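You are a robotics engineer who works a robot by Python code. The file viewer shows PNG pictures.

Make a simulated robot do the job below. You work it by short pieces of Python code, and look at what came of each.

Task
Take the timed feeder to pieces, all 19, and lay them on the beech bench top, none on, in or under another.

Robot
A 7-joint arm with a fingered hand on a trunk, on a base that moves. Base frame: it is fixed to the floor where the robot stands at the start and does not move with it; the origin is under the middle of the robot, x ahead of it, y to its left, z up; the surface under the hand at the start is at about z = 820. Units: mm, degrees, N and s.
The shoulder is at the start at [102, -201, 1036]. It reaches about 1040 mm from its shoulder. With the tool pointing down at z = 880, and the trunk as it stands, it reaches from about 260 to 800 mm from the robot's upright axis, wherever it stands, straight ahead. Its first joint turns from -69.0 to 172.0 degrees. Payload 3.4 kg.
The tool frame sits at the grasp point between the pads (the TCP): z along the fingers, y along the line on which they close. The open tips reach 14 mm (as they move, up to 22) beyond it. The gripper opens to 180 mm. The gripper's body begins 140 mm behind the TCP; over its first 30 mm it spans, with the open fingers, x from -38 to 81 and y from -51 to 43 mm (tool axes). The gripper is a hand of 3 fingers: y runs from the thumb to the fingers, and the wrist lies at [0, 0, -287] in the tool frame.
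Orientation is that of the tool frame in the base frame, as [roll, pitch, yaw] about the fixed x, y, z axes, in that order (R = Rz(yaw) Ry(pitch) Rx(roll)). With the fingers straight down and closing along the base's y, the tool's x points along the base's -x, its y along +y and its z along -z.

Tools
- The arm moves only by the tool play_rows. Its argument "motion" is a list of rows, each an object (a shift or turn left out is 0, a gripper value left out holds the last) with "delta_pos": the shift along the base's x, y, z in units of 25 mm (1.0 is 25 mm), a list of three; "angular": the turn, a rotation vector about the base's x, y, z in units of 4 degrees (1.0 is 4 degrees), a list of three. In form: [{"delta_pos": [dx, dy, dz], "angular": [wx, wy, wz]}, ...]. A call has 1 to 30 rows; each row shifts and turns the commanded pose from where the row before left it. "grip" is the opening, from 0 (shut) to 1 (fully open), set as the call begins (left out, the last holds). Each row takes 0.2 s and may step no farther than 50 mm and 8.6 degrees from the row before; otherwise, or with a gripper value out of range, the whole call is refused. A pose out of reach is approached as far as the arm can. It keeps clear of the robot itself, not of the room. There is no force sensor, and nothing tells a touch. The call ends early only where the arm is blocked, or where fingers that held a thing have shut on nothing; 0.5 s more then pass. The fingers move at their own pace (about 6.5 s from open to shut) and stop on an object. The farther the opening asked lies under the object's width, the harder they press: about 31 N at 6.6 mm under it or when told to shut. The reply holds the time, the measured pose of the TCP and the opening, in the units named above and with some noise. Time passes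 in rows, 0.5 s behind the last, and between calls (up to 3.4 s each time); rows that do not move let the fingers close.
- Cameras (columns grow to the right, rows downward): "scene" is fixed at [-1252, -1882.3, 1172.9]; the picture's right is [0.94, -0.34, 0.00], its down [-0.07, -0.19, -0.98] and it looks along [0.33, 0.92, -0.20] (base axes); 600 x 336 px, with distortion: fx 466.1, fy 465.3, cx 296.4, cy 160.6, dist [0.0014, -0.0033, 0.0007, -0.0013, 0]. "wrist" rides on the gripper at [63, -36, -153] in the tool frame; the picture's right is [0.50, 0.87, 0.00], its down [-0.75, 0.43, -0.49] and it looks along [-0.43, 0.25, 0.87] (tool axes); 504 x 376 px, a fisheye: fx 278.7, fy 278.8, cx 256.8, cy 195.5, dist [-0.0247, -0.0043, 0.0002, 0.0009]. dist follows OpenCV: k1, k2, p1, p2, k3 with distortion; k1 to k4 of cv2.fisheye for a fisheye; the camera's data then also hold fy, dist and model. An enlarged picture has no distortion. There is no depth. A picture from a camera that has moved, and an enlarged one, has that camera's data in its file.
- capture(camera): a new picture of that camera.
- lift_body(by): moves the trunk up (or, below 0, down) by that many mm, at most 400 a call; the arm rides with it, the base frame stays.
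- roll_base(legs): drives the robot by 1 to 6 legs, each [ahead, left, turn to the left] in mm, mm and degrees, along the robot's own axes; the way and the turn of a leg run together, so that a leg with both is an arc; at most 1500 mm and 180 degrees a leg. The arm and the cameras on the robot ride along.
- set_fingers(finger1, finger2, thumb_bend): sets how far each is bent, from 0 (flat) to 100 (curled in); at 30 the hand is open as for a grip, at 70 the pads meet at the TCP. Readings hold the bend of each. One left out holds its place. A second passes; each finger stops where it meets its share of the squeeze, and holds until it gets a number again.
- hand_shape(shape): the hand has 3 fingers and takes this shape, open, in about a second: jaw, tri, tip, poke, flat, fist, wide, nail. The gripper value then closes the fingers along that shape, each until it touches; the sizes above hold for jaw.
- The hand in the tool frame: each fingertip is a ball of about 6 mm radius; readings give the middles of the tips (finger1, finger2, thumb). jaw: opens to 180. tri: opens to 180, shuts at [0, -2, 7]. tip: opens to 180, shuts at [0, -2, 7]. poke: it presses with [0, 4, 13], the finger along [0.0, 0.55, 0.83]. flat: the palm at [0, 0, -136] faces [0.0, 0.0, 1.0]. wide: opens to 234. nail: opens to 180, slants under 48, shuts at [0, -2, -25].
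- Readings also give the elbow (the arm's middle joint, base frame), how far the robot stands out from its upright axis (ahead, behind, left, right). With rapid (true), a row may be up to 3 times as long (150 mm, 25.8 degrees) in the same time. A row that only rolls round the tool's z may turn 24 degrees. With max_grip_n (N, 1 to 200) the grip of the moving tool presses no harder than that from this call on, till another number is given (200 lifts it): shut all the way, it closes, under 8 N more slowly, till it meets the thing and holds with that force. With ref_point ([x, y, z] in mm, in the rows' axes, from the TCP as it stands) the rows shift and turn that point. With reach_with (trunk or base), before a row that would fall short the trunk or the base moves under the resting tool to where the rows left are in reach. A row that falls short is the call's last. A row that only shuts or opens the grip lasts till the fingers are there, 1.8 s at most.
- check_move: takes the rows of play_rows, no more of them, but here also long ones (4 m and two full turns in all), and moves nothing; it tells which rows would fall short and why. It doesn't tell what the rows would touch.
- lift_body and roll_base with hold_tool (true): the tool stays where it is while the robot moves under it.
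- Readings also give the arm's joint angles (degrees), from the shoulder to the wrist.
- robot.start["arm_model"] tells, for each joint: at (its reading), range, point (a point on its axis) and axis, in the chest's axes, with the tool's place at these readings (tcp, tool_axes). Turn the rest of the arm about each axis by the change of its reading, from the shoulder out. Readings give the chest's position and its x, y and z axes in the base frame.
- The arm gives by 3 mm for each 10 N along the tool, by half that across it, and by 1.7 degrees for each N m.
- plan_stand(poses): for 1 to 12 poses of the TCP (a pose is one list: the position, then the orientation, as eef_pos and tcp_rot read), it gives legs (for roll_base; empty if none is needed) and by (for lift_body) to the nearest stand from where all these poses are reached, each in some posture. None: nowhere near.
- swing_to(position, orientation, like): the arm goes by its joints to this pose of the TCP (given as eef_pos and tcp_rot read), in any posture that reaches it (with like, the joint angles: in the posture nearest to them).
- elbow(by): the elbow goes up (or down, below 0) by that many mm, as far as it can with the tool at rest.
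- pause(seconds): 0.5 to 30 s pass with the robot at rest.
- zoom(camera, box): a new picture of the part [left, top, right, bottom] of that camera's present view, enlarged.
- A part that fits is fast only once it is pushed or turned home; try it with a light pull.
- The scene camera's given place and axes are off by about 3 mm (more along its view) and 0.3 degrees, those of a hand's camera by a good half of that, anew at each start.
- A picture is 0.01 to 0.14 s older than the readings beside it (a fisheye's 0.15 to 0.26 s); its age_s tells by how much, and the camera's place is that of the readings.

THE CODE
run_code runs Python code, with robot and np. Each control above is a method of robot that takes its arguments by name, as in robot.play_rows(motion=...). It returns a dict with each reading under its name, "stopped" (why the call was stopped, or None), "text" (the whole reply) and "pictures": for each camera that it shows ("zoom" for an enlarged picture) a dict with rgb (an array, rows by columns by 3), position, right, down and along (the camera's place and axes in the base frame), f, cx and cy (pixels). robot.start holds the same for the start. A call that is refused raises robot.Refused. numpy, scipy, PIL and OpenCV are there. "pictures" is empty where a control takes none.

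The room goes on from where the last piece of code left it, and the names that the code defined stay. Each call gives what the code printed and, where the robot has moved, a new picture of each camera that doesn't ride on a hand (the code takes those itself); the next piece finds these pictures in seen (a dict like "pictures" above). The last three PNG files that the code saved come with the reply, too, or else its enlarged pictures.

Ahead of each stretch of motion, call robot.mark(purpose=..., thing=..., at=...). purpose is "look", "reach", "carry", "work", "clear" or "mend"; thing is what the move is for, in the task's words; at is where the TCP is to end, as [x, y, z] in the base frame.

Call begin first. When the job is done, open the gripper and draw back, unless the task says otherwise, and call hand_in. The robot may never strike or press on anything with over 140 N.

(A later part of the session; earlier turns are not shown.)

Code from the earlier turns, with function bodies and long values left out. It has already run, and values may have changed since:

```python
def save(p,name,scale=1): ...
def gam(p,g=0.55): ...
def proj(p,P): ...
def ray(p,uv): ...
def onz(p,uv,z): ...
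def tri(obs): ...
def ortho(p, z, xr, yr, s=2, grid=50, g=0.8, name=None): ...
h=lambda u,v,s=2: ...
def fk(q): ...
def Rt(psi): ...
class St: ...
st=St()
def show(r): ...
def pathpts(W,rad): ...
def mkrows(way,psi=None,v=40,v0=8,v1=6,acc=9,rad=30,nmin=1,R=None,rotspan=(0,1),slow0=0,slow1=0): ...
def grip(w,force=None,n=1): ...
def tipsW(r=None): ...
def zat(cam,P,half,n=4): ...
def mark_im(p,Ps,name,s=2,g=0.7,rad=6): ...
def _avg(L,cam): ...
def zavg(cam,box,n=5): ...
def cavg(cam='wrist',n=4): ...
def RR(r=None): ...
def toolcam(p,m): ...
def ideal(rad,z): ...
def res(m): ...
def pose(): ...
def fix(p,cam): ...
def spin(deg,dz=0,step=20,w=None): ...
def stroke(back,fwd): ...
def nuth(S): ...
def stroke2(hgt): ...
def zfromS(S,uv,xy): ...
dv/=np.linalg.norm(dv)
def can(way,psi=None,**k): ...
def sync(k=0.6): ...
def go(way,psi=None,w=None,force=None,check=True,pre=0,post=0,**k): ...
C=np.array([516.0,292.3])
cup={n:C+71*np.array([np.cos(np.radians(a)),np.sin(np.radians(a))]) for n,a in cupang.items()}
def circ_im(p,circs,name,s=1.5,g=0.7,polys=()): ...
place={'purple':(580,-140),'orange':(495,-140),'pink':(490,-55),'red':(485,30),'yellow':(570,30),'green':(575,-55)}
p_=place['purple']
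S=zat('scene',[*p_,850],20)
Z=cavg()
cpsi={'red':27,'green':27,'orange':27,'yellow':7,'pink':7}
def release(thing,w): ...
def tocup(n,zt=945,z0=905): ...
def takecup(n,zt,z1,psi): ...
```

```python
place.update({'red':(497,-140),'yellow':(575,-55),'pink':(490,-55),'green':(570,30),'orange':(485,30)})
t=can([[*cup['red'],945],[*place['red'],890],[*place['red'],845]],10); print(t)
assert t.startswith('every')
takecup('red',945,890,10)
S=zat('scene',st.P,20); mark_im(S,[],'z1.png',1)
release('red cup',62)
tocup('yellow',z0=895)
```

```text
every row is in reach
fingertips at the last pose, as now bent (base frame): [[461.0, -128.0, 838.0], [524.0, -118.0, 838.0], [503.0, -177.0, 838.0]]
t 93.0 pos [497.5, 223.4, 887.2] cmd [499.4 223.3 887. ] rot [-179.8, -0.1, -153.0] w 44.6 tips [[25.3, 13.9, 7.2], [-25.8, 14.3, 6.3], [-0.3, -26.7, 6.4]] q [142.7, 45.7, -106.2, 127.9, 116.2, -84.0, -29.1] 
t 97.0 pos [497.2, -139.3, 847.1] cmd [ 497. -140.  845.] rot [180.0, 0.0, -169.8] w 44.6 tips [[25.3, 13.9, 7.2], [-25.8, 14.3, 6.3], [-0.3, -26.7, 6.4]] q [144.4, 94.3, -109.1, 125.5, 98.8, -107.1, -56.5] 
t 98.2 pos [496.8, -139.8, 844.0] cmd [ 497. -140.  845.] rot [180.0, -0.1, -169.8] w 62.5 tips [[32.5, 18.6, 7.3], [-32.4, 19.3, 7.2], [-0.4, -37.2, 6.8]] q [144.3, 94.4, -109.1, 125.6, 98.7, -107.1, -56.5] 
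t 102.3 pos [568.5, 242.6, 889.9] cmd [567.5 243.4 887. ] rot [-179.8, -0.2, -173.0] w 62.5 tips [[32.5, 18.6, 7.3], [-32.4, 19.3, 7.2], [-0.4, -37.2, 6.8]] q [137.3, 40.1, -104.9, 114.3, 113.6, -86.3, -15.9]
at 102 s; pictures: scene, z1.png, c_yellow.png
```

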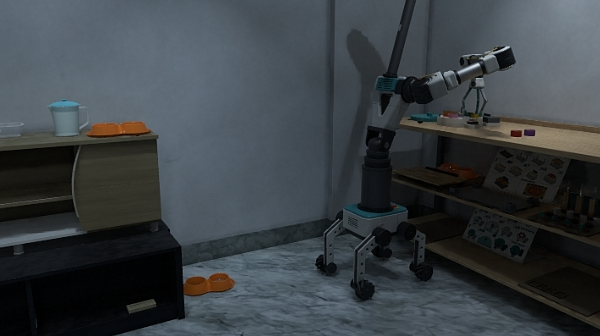

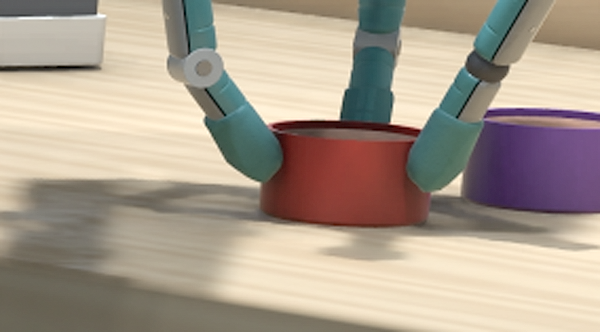

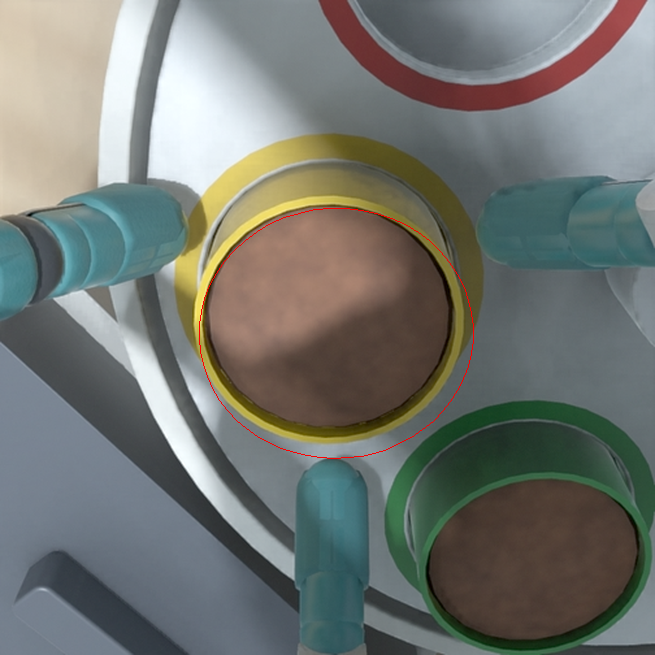

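```python
takecup('yellow',950,895,7)
S=zat('scene',st.P,25); mark_im(S,[],'z1.png',1)
release('yellow cup',62)
tocup('pink',z0=905,zt=935)
print(can([[*cup['pink'],940],[*place['pink'],900],[*place['pink'],845]],15))
```

```text
t 104.1 pos [566.9, 242.0, 888.1] cmd [567.5 243.4 887. ] rot [-179.8, -0.2, -173.0] w 45.6 tips [[24.0, 14.7, 7.2], [-24.7, 15.4, 6.9], [-0.6, -28.4, 7.0]] q [137.2, 40.2, -104.9, 114.6, 113.5, -86.2, -15.7] 
t 108.0 pos [574.3, -54.8, 848.0] cmd [575. -55. 845.] rot [-179.8, 0.0, -173.0] w 45.9 tips [[24.0, 14.7, 7.2], [-24.7, 15.4, 6.9], [-0.6, -28.4, 7.0]] q [137.6, 77.0, -109.1, 117.7, 101.1, -97.4, -46.0] 
t 109.3 pos [574.2, -55.4, 844.3] cmd [575. -55. 845.] rot [-179.7, -0.2, -173.2] w 62.0 tips [[32.0, 17.7, 6.0], [-32.0, 19.5, 6.9], [-0.7, -37.0, 7.4]] q [137.4, 77.1, -109.2, 118.0, 100.9, -97.2, -45.8] 
t 113.3 pos [446.5, 272.3, 887.9] cmd [447.9 272.1 887. ] rot [-179.7, -0.3, -173.2] w 62.6 tips [[32.0, 17.7, 6.0], [-32.0, 19.5, 6.9], [-0.7, -37.0, 7.4]] q [141.9, 39.4, -101.8, 131.9, 118.3, -81.5, 1.2] 
every row is in reach
fingertips at the last pose, as now bent (base frame): [[454.0, -45.0, 839.0], [515.0, -28.0, 839.0], [499.0, -90.0, 839.0]]
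at 113 s; pictures: scene, z1.png, c_pink.png
```

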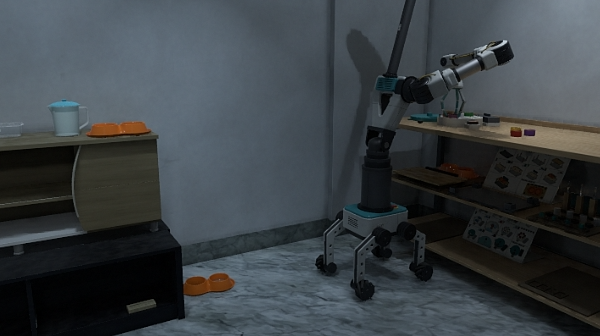

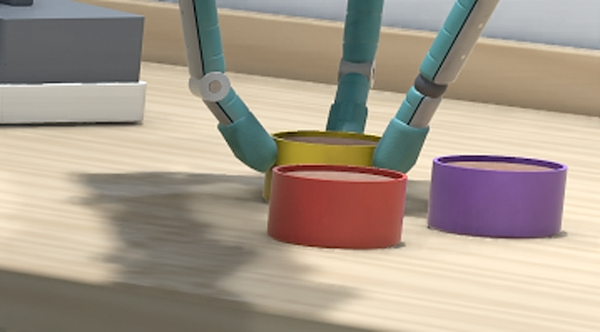

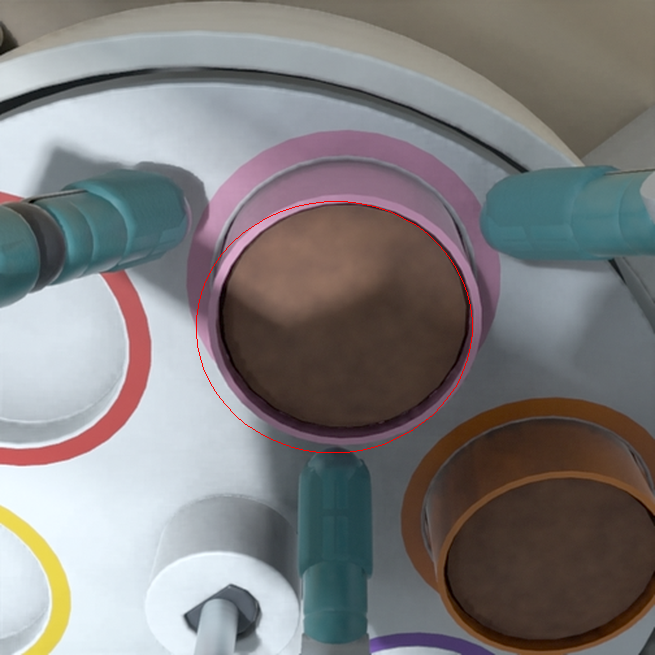

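```python
cup['pink']=cup['pink']+[-1,1.2]
takecup('pink',940,905,15)
S=zat('scene',st.P,25); mark_im(S,[],'z1.png',1)
release('pink cup',62)
tocup('green',z0=905,zt=960)
```

```text
t 115.4 pos [446.7, 273.8, 886.6] cmd [446.9 273.3 887. ] rot [-179.7, -0.2, -173.2] w 46.3 tips [[23.8, 14.0, 6.6], [-25.1, 13.7, 7.5], [0.3, -29.6, 6.4]] q [141.8, 39.2, -101.7, 132.0, 118.2, -81.3, 1.6] 
t 119.2 pos [489.7, -54.4, 847.8] cmd [490. -55. 845.] rot [-179.9, 0.0, -164.9] w 46.6 tips [[23.8, 14.0, 6.6], [-25.1, 13.7, 7.5], [0.3, -29.6, 6.4]] q [138.4, 87.5, -104.2, 132.9, 103.1, -102.4, -47.7] 
t 120.4 pos [490.3, -55.9, 846.2] cmd [490. -55. 845.] rot [-180.0, -0.1, -164.9] w 61.8 tips [[31.2, 18.0, 7.1], [-31.8, 17.8, 7.0], [-0.6, -37.0, 6.4]] q [138.2, 87.6, -104.3, 133.0, 103.0, -102.3, -47.7] 
t 124.5 pos [582.9, 314.0, 887.3] cmd [584.1 312.5 887. ] rot [-180.0, 0.0, -152.8] w 61.9 tips [[31.2, 18.0, 7.1], [-31.8, 17.8, 7.0], [-0.6, -37.0, 6.4]] q [133.6, 30.2, -102.2, 106.0, 113.0, -85.9, -34.0]
at 125 s; pictures: scene, z1.png, c_green.png
```

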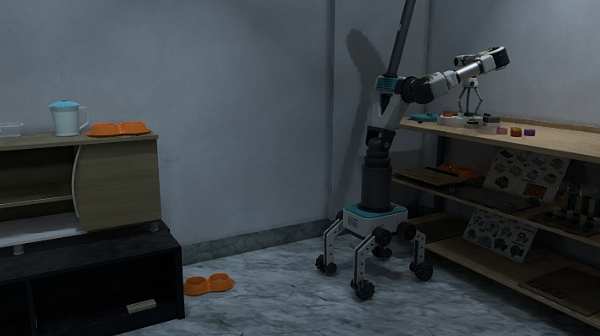

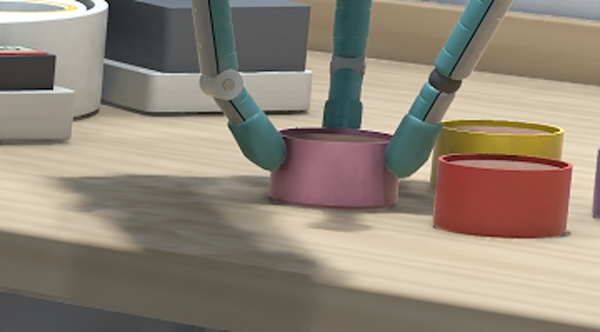

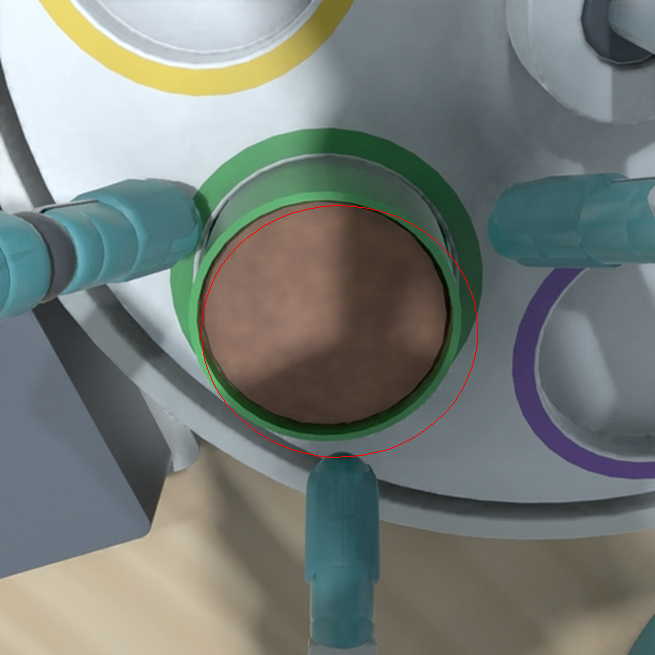

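```python
cup['green']=cup['green']+[0.8,-1.6]
takecup('green',950,905,20)
S=zat('scene',st.P,25); mark_im(S,[],'z1.png',1)
release('green cup',62)
tocup('orange',z0=925,zt=975)
print(can([[*cup['orange'],985],[*place['orange'],915],[*place['orange'],845]],20))
```

```text
t 126.5 pos [583.9, 312.9, 887.6] cmd [584.9 310.9 887. ] rot [-180.0, 0.0, -152.8] w 46.6 tips [[22.4, 13.7, 7.2], [-24.8, 14.7, 8.0], [-0.5, -28.4, 6.7]] q [133.6, 30.3, -102.2, 105.9, 112.9, -86.1, -34.2] 
t 130.3 pos [568.9, 32.3, 848.9] cmd [570.  30. 845.] rot [-179.9, 0.3, -159.9] w 46.6 tips [[22.3, 13.6, 8.0], [-24.8, 14.7, 8.0], [-0.5, -28.4, 6.7]] q [136.6, 68.7, -108.9, 122.1, 103.7, -92.6, -47.3] 
t 131.6 pos [568.8, 31.3, 843.9] cmd [570.  30. 845.] rot [-179.9, 0.1, -159.9] w 62.3 tips [[32.0, 19.4, 7.3], [-32.0, 18.1, 6.8], [-0.3, -37.3, 7.1]] q [136.4, 68.8, -109.1, 122.2, 103.5, -92.4, -47.3] 
t 135.7 pos [464.3, 343.0, 887.3] cmd [464.5 341.2 887. ] rot [179.9, -0.1, -153.0] w 61.4 tips [[32.0, 19.4, 7.3], [-32.0, 18.1, 6.8], [0.1, -36.1, 7.7]] q [139.2, 28.8, -100.6, 122.8, 117.6, -80.4, -17.4] 
every row is in reach
fingertips at the last pose, as now bent (base frame): [[448.0, 38.0, 838.0], [508.0, 59.0, 838.0], [497.0, -4.0, 837.0]]
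at 136 s; pictures: scene, z1.png, c_orange.png
```

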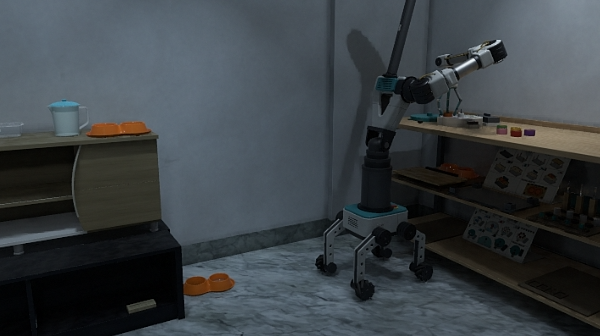

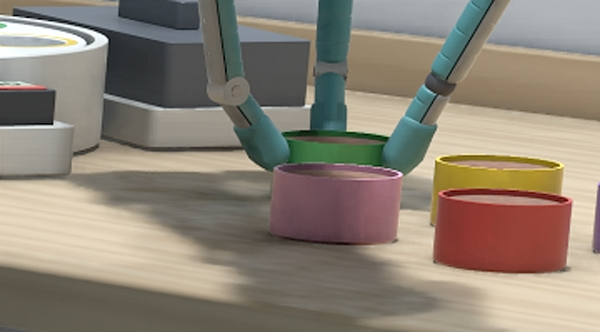

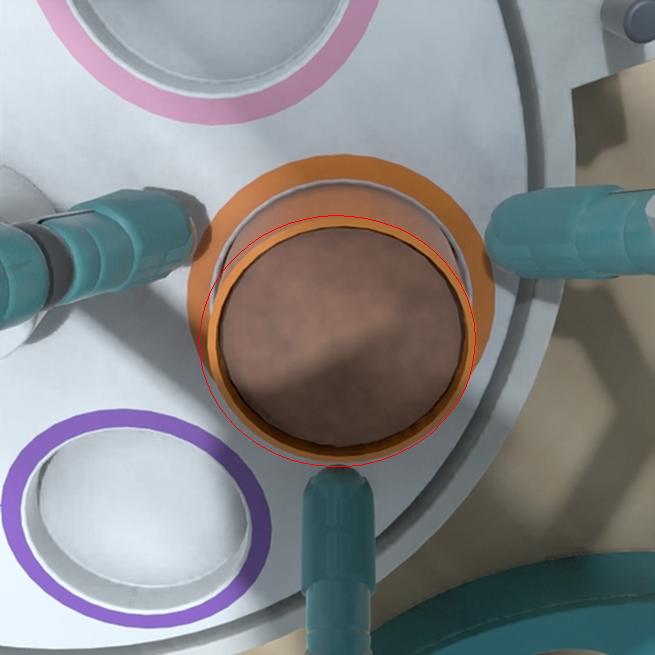

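```python
takecup('orange',980,915,20)
S=zat('scene',st.P,25); mark_im(S,[],'z1.png',1)
release('orange cup',62)
robot.mark(purpose='reach',thing='carousel of the timed feeder',at=[*C,888])
r=go([[*st.P[:2],925],[*C,975],[*C,888]],psi=20,rad=28,v0=10,slow0=10,slow1=14,v1=7,post=1)
Z=zat('wrist',st.P,90); circ_im(Z,[([*C,890.3],17),([*C,926.4],3)],'z0.png',2)
S=zat('scene',[500,100,860],60); mark_im(S,[],'z2.png',2)
```

```text
t 137.5 pos [462.7, 340.7, 886.3] cmd [464.5 341.2 887. ] rot [179.9, -0.1, -153.0] w 44.7 tips [[23.6, 14.0, 6.9], [-25.7, 15.7, 7.2], [-0.3, -26.8, 7.0]] q [139.2, 28.9, -100.5, 122.9, 117.6, -80.4, -17.3] 
t 141.7 pos [485.5, 31.6, 847.9] cmd [485.  30. 845.] rot [-179.8, 0.1, -160.0] w 44.7 tips [[23.6, 14.0, 6.9], [-26.5, 15.5, 6.8], [-0.3, -26.8, 7.0]] q [140.9, 77.0, -108.1, 137.0, 106.3, -95.6, -39.7] 
t 142.9 pos [485.3, 31.8, 847.3] cmd [485.  30. 845.] rot [-179.7, 0.0, -160.0] w 62.2 tips [[32.2, 19.4, 7.3], [-33.3, 18.5, 8.6], [-0.1, -37.6, 6.9]] q [140.8, 77.1, -108.1, 137.1, 106.2, -95.5, -39.7] 
t 146.6 pos [515.2, 291.9, 886.3] cmd [516.  292.3 888. ] rot [-179.7, 0.0, -160.0] w 62.2 tips [[32.2, 19.4, 7.3], [-32.5, 18.6, 7.0], [-0.1, -37.6, 6.9]] q [138.2, 35.4, -103.2, 120.0, 115.3, -83.2, -19.2]
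at 147 s; pictures: scene, z1.png, z0.png, z2.png
```

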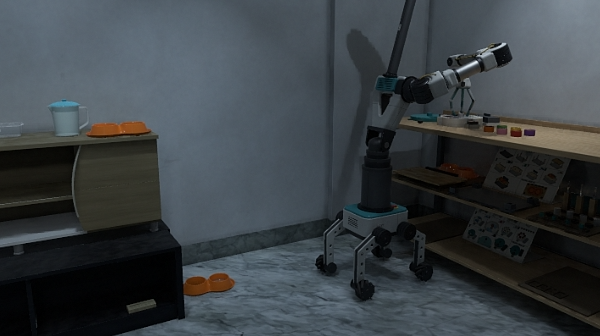

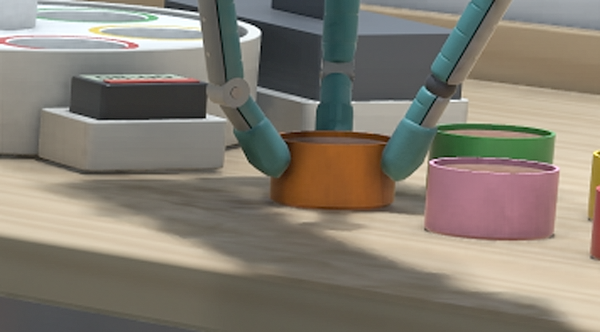

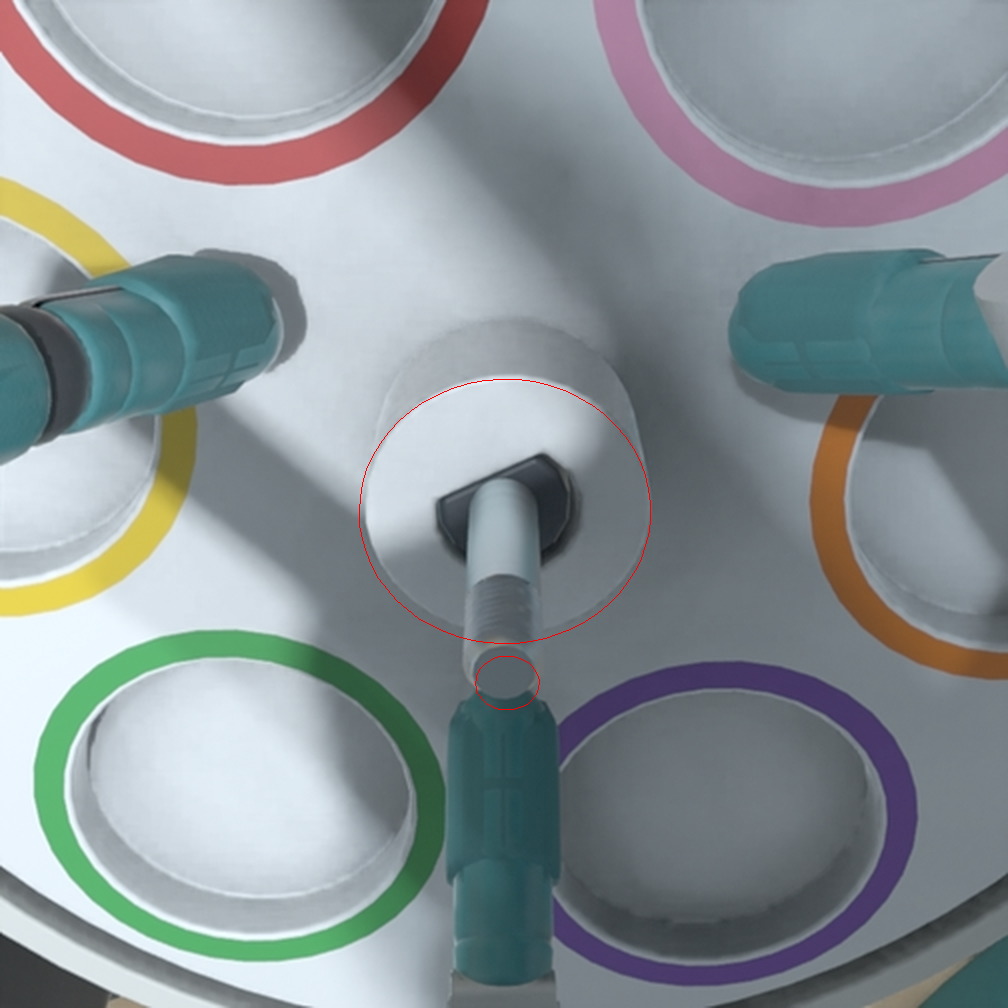

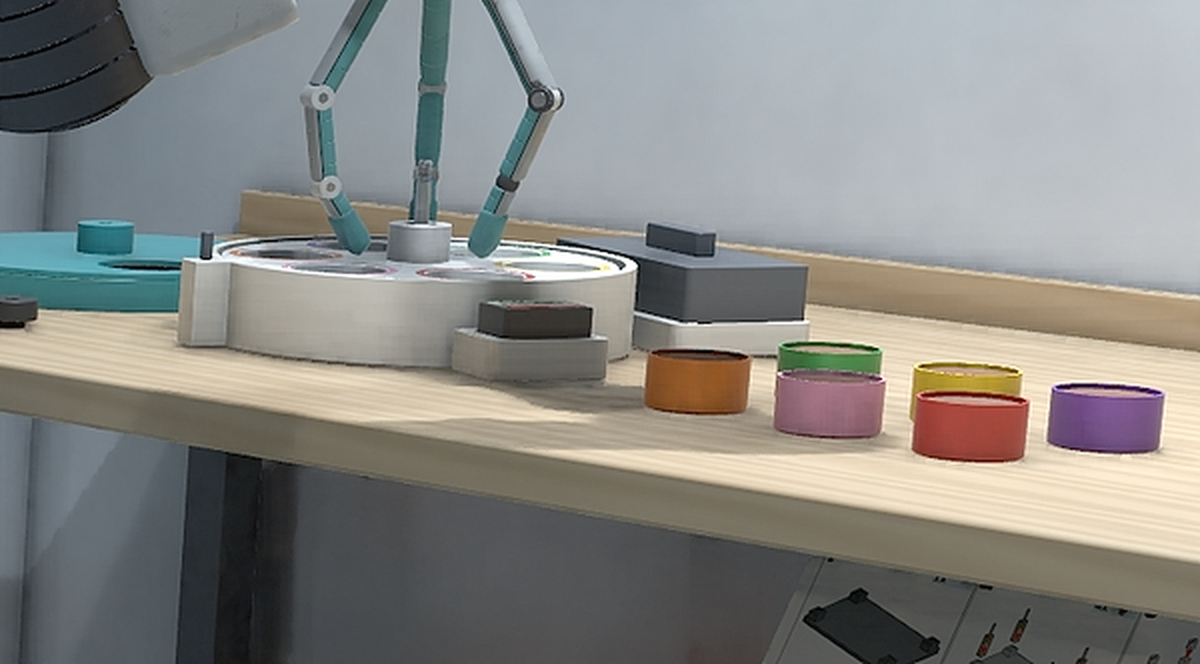

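```python
sync(0.3)
r=go([[*C,887.5]],w=0,force=25,nmin=7,check=False)
robot.mark(purpose='carry',thing='carousel of the timed feeder',at=[640,-310,850])
r=go([[*C,925]],v=6,v0=3,acc=1.5,v1=6)
S=zat('scene',[525,274,900],36); mark_im(S,[],'z1.png',2.5); S7=S
```

```text
t 150.0 pos [515.6, 292.3, 886.5] cmd [516.  292.3 887.5] rot [-179.8, 0.0, -160.0] w 30.6 tips [[16.6, 10.3, 6.2], [-18.6, 11.1, 6.9], [-0.5, -17.8, 6.2]] q [138.2, 35.5, -103.2, 120.1, 115.2, -83.1, -19.2] 
t 152.0 pos [516.5, 292.1, 926.2] cmd [516.  292.3 925. ] rot [-179.7, 0.0, -160.0] w 30.7 tips [[16.6, 10.3, 6.2], [-17.7, 10.4, 7.3], [-0.5, -17.8, 6.2]] q [142.0, 34.8, -101.2, 117.0, 119.9, -86.5, -20.9]
at 152 s; pictures: scene, z1.png
```

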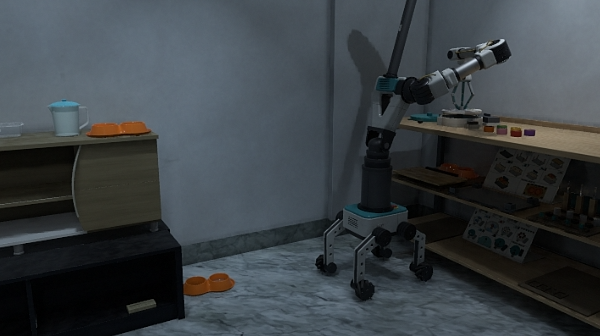

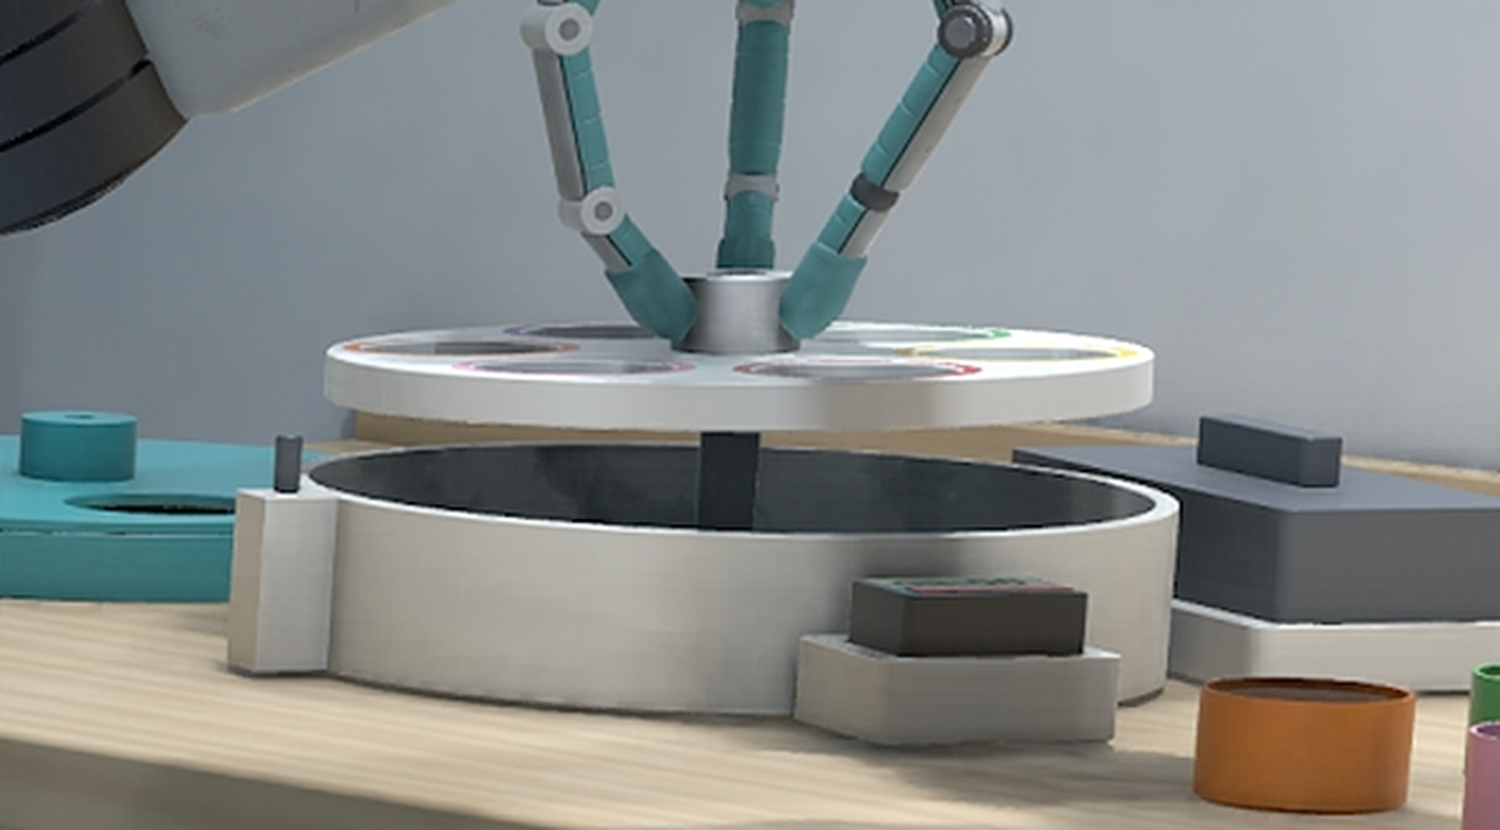

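```python
print(zfromS(S7,h(742,430,2.5),C-107*dv))
robot.mark(purpose='carry',thing='carousel of the timed feeder',at=[615,-310,849])
r=go([[*C,992],[550,140,990],[615,-310,915],[615,-310,849]],psi=20,rad=20,v=32,v0=7,slow0=30,acc=6,slow1=12,v1=4)
S=zat('scene',st.P,40); mark_im(S,[],'z1.png',2)
Z=cavg(); mark_im(Z,[],'z0.png',1.5)
```

```text
[450.1 208.  897.9]
t 159.9 pos [615.4, -310.7, 851.1] cmd [ 615. -310.  849.] rot [-179.8, 0.1, -160.0] w 30.3 tips [[16.6, 10.3, 6.2], [-18.2, 11.4, 7.0], [-0.1, -18.1, 6.3]] q [134.9, 81.8, -106.9, 82.5, 91.9, -101.8, -98.9]
at 160 s; pictures: scene, z1.png, z0.png
```

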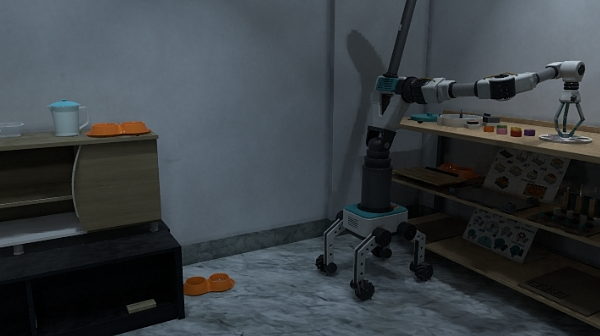

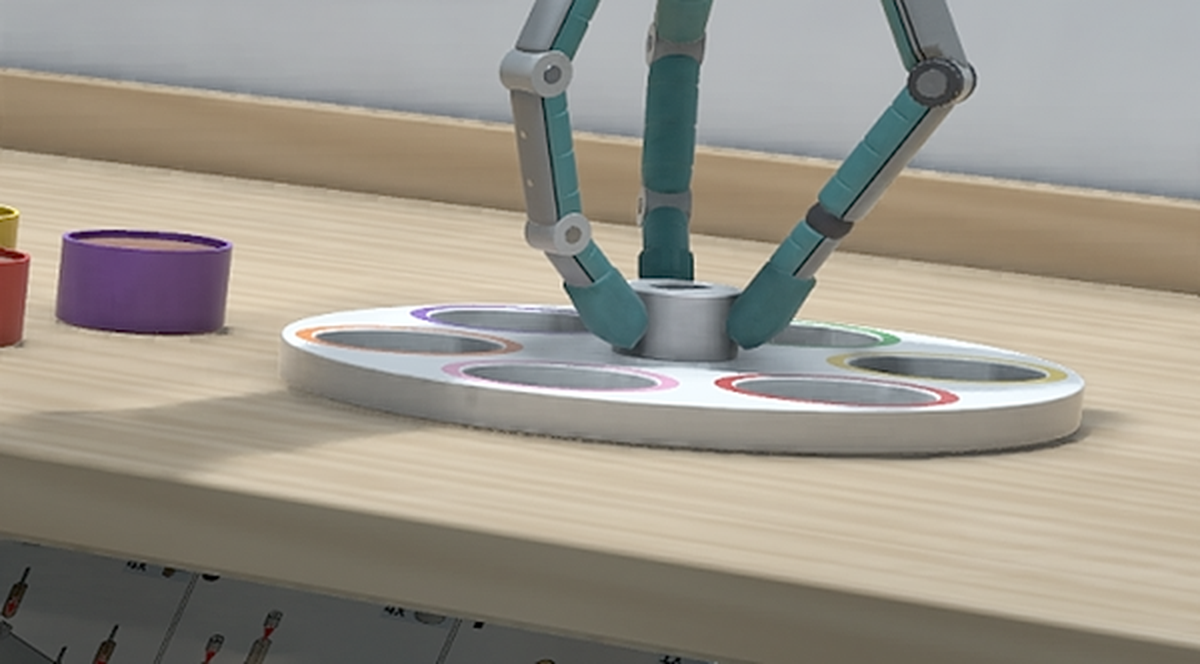

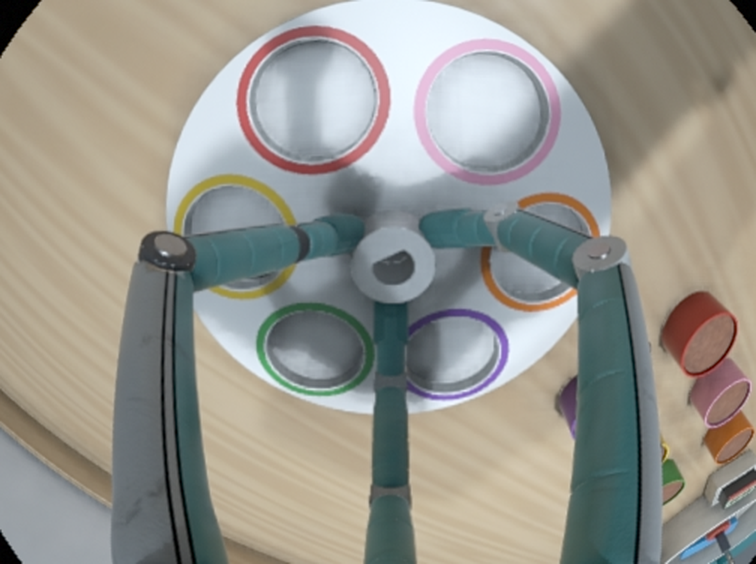

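```python
release('carousel',54)
robot.mark(purpose='reach',thing='red washer of the timed feeder',at=[*C,860])
r=go([[*st.P[:2],925],[*C,975],[*C,935]],psi=20,rad=28,v0=10,slow0=10,v1=7,post=2)
Z8=zat('wrist',[*C,850],135); mark_im(Z8,[],'z0.png',2)
W3=cavg(); mark_im(W3,[],'z1.png',2)
ortho(Z8,842,(390,640),(170,420),4,10,name='o0.png')
```

```text
t 161.0 pos [614.2, -311.7, 849.3] cmd [ 615. -310.  849.] rot [-179.7, 0.0, -160.0] w 54.2 tips [[27.8, 17.9, 6.8], [-29.1, 15.7, 6.8], [-0.5, -32.8, 7.0]] q [134.8, 81.9, -106.9, 82.7, 91.9, -101.7, -98.9] 
t 166.8 pos [517.3, 291.8, 935.3] cmd [516.  292.3 935. ] rot [-179.8, 0.0, -160.0] w 54.2 tips [[28.5, 17.3, 6.8], [-29.1, 15.7, 6.8], [-0.5, -32.8, 7.0]] q [141.8, 34.7, -100.4, 116.0, 120.3, -87.5, -21.4]
at 167 s; pictures: scene, z0.png, z1.png, o0.png
```

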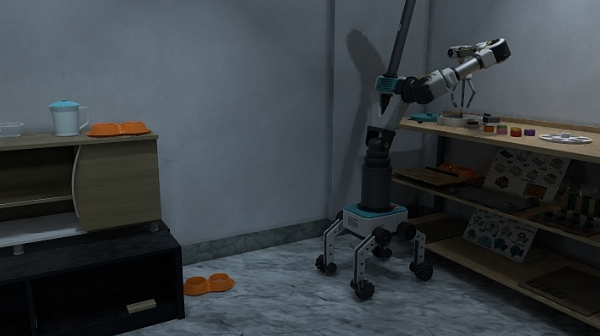

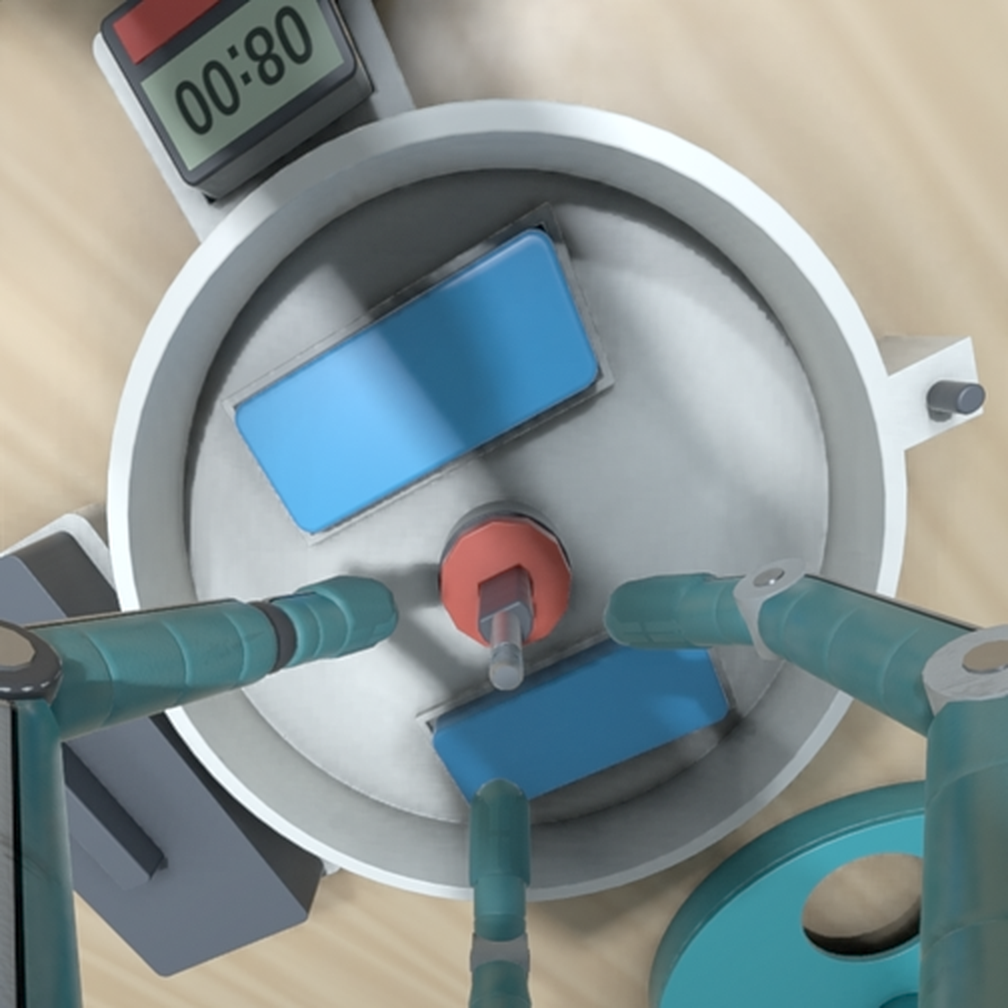

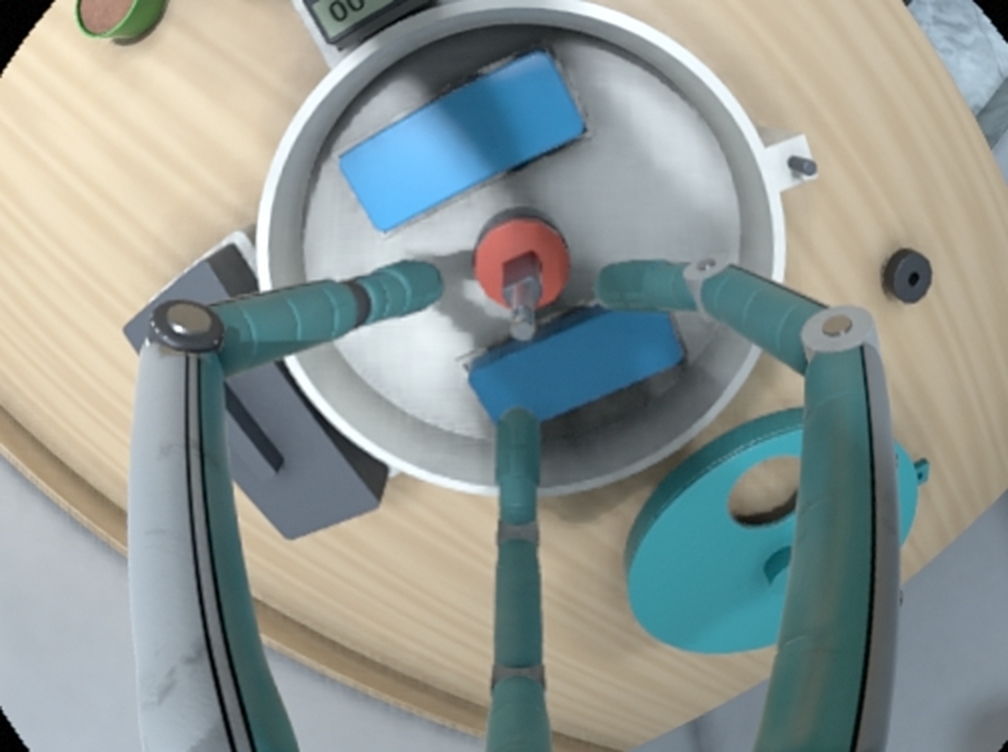

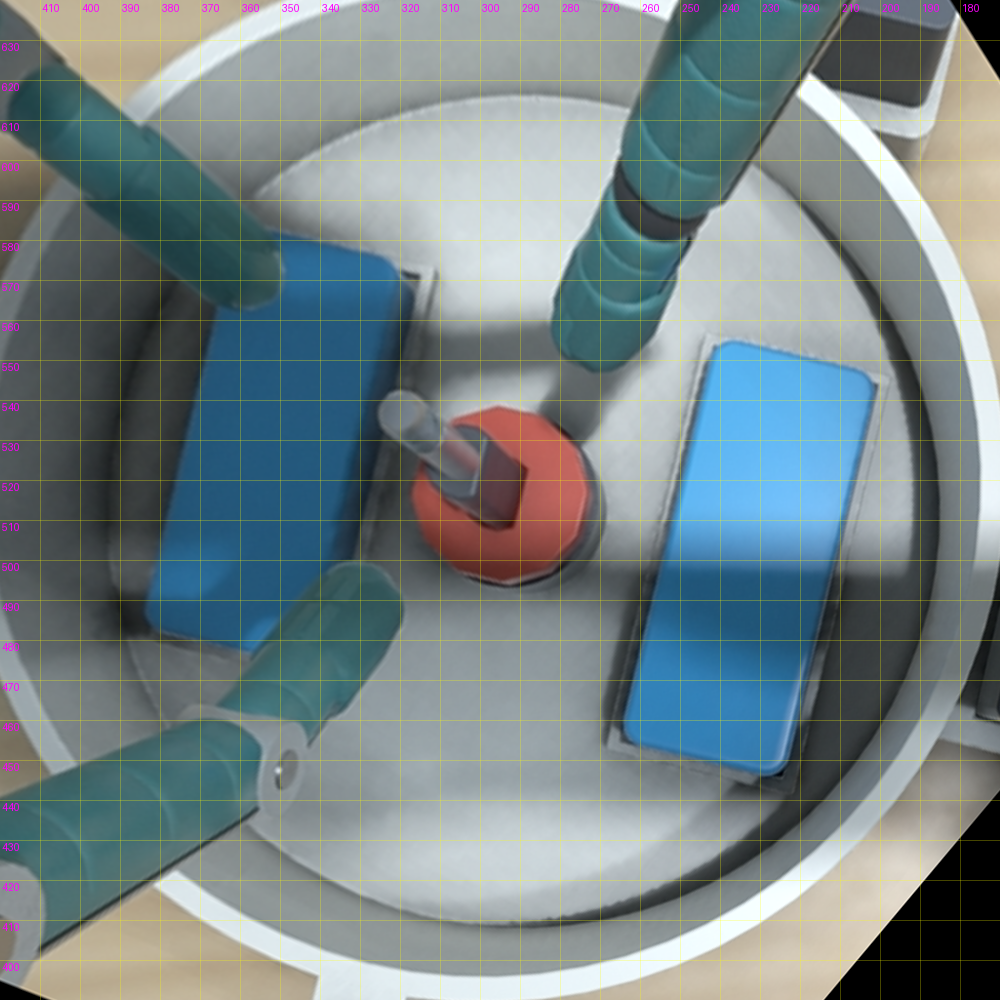

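```python
Z9=zat('wrist',[*C,855],36,8); circ_im(Z9,[([*C,857.5],21),([*C,847.5],21)],'z0.png',2,0.6)
ortho(Z9,857.5,(480,550),(257,327),12,5,name='o0.png',g=0.6)
```

```text
at 167 s; pictures: z0.png, o0.png
```

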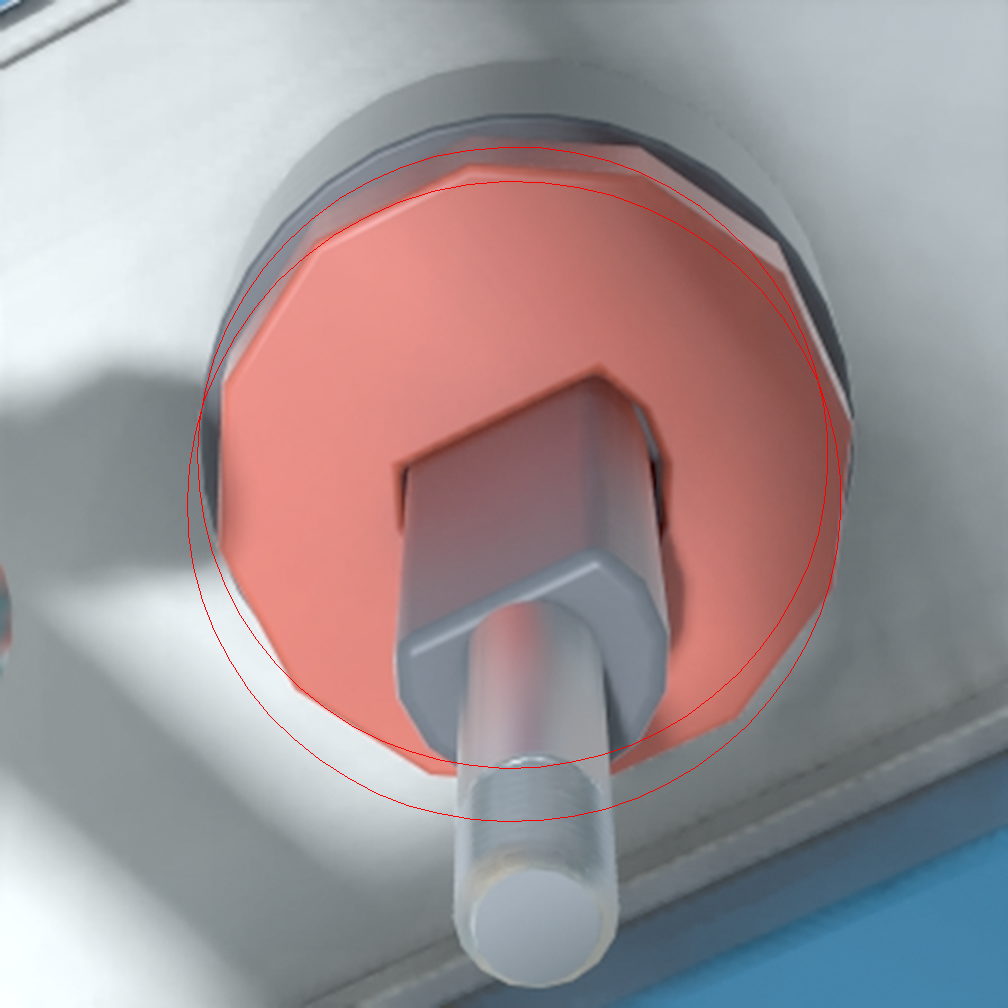

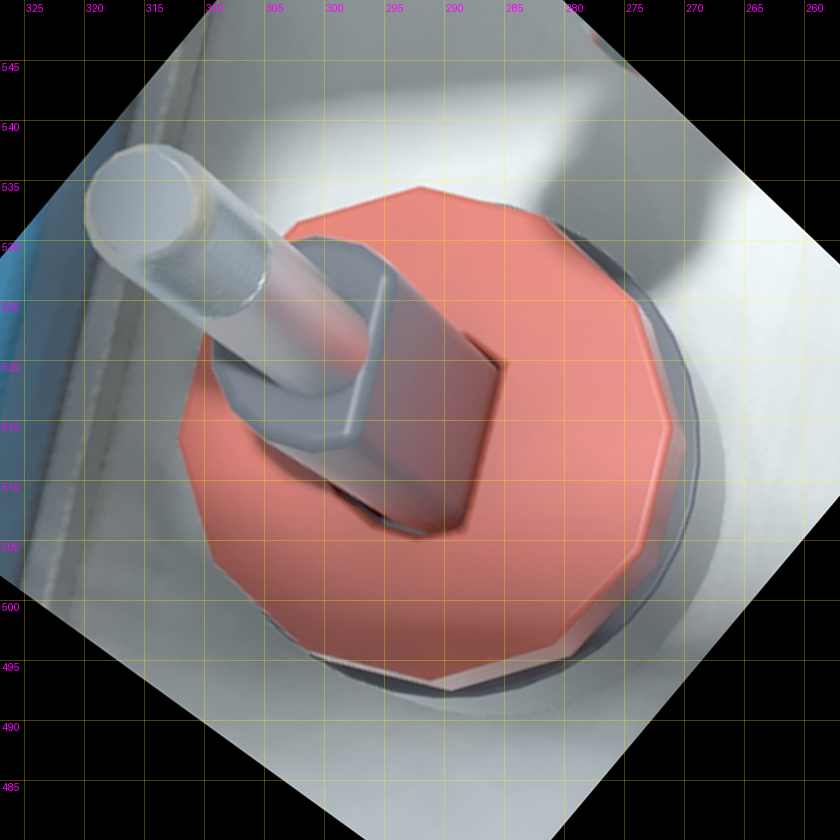

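```python
sync(0.3); C=np.array([515.4,292.0])
r=go([[*C,862.5]],psi=16.5,v=20,v1=4,slow1=5,post=1)
Z10=zat('wrist',[*C,855],50,8); circ_im(Z10,[([*C,857.5],21),([*C,849.5],21)],'z0.png',2,0.6)
Z11=zat('wrist',[*C,850],150); mark_im(Z11,[],'z1.png',2)
ortho(Z11,846,(390,640),(170,420),4,10,name='o0.png')
```

```text
t 168.6 pos [515.6, 291.7, 861.5] cmd [515.4 292.  862.5] rot [-180.0, -0.3, -163.4] w 54.2 tips [[28.5, 17.3, 6.8], [-29.1, 15.7, 6.8], [-0.5, -32.8, 7.0]] q [136.8, 35.4, -105.2, 121.3, 113.0, -80.8, -15.3]
at 169 s; pictures: scene, z0.png, z1.png, o0.png
```

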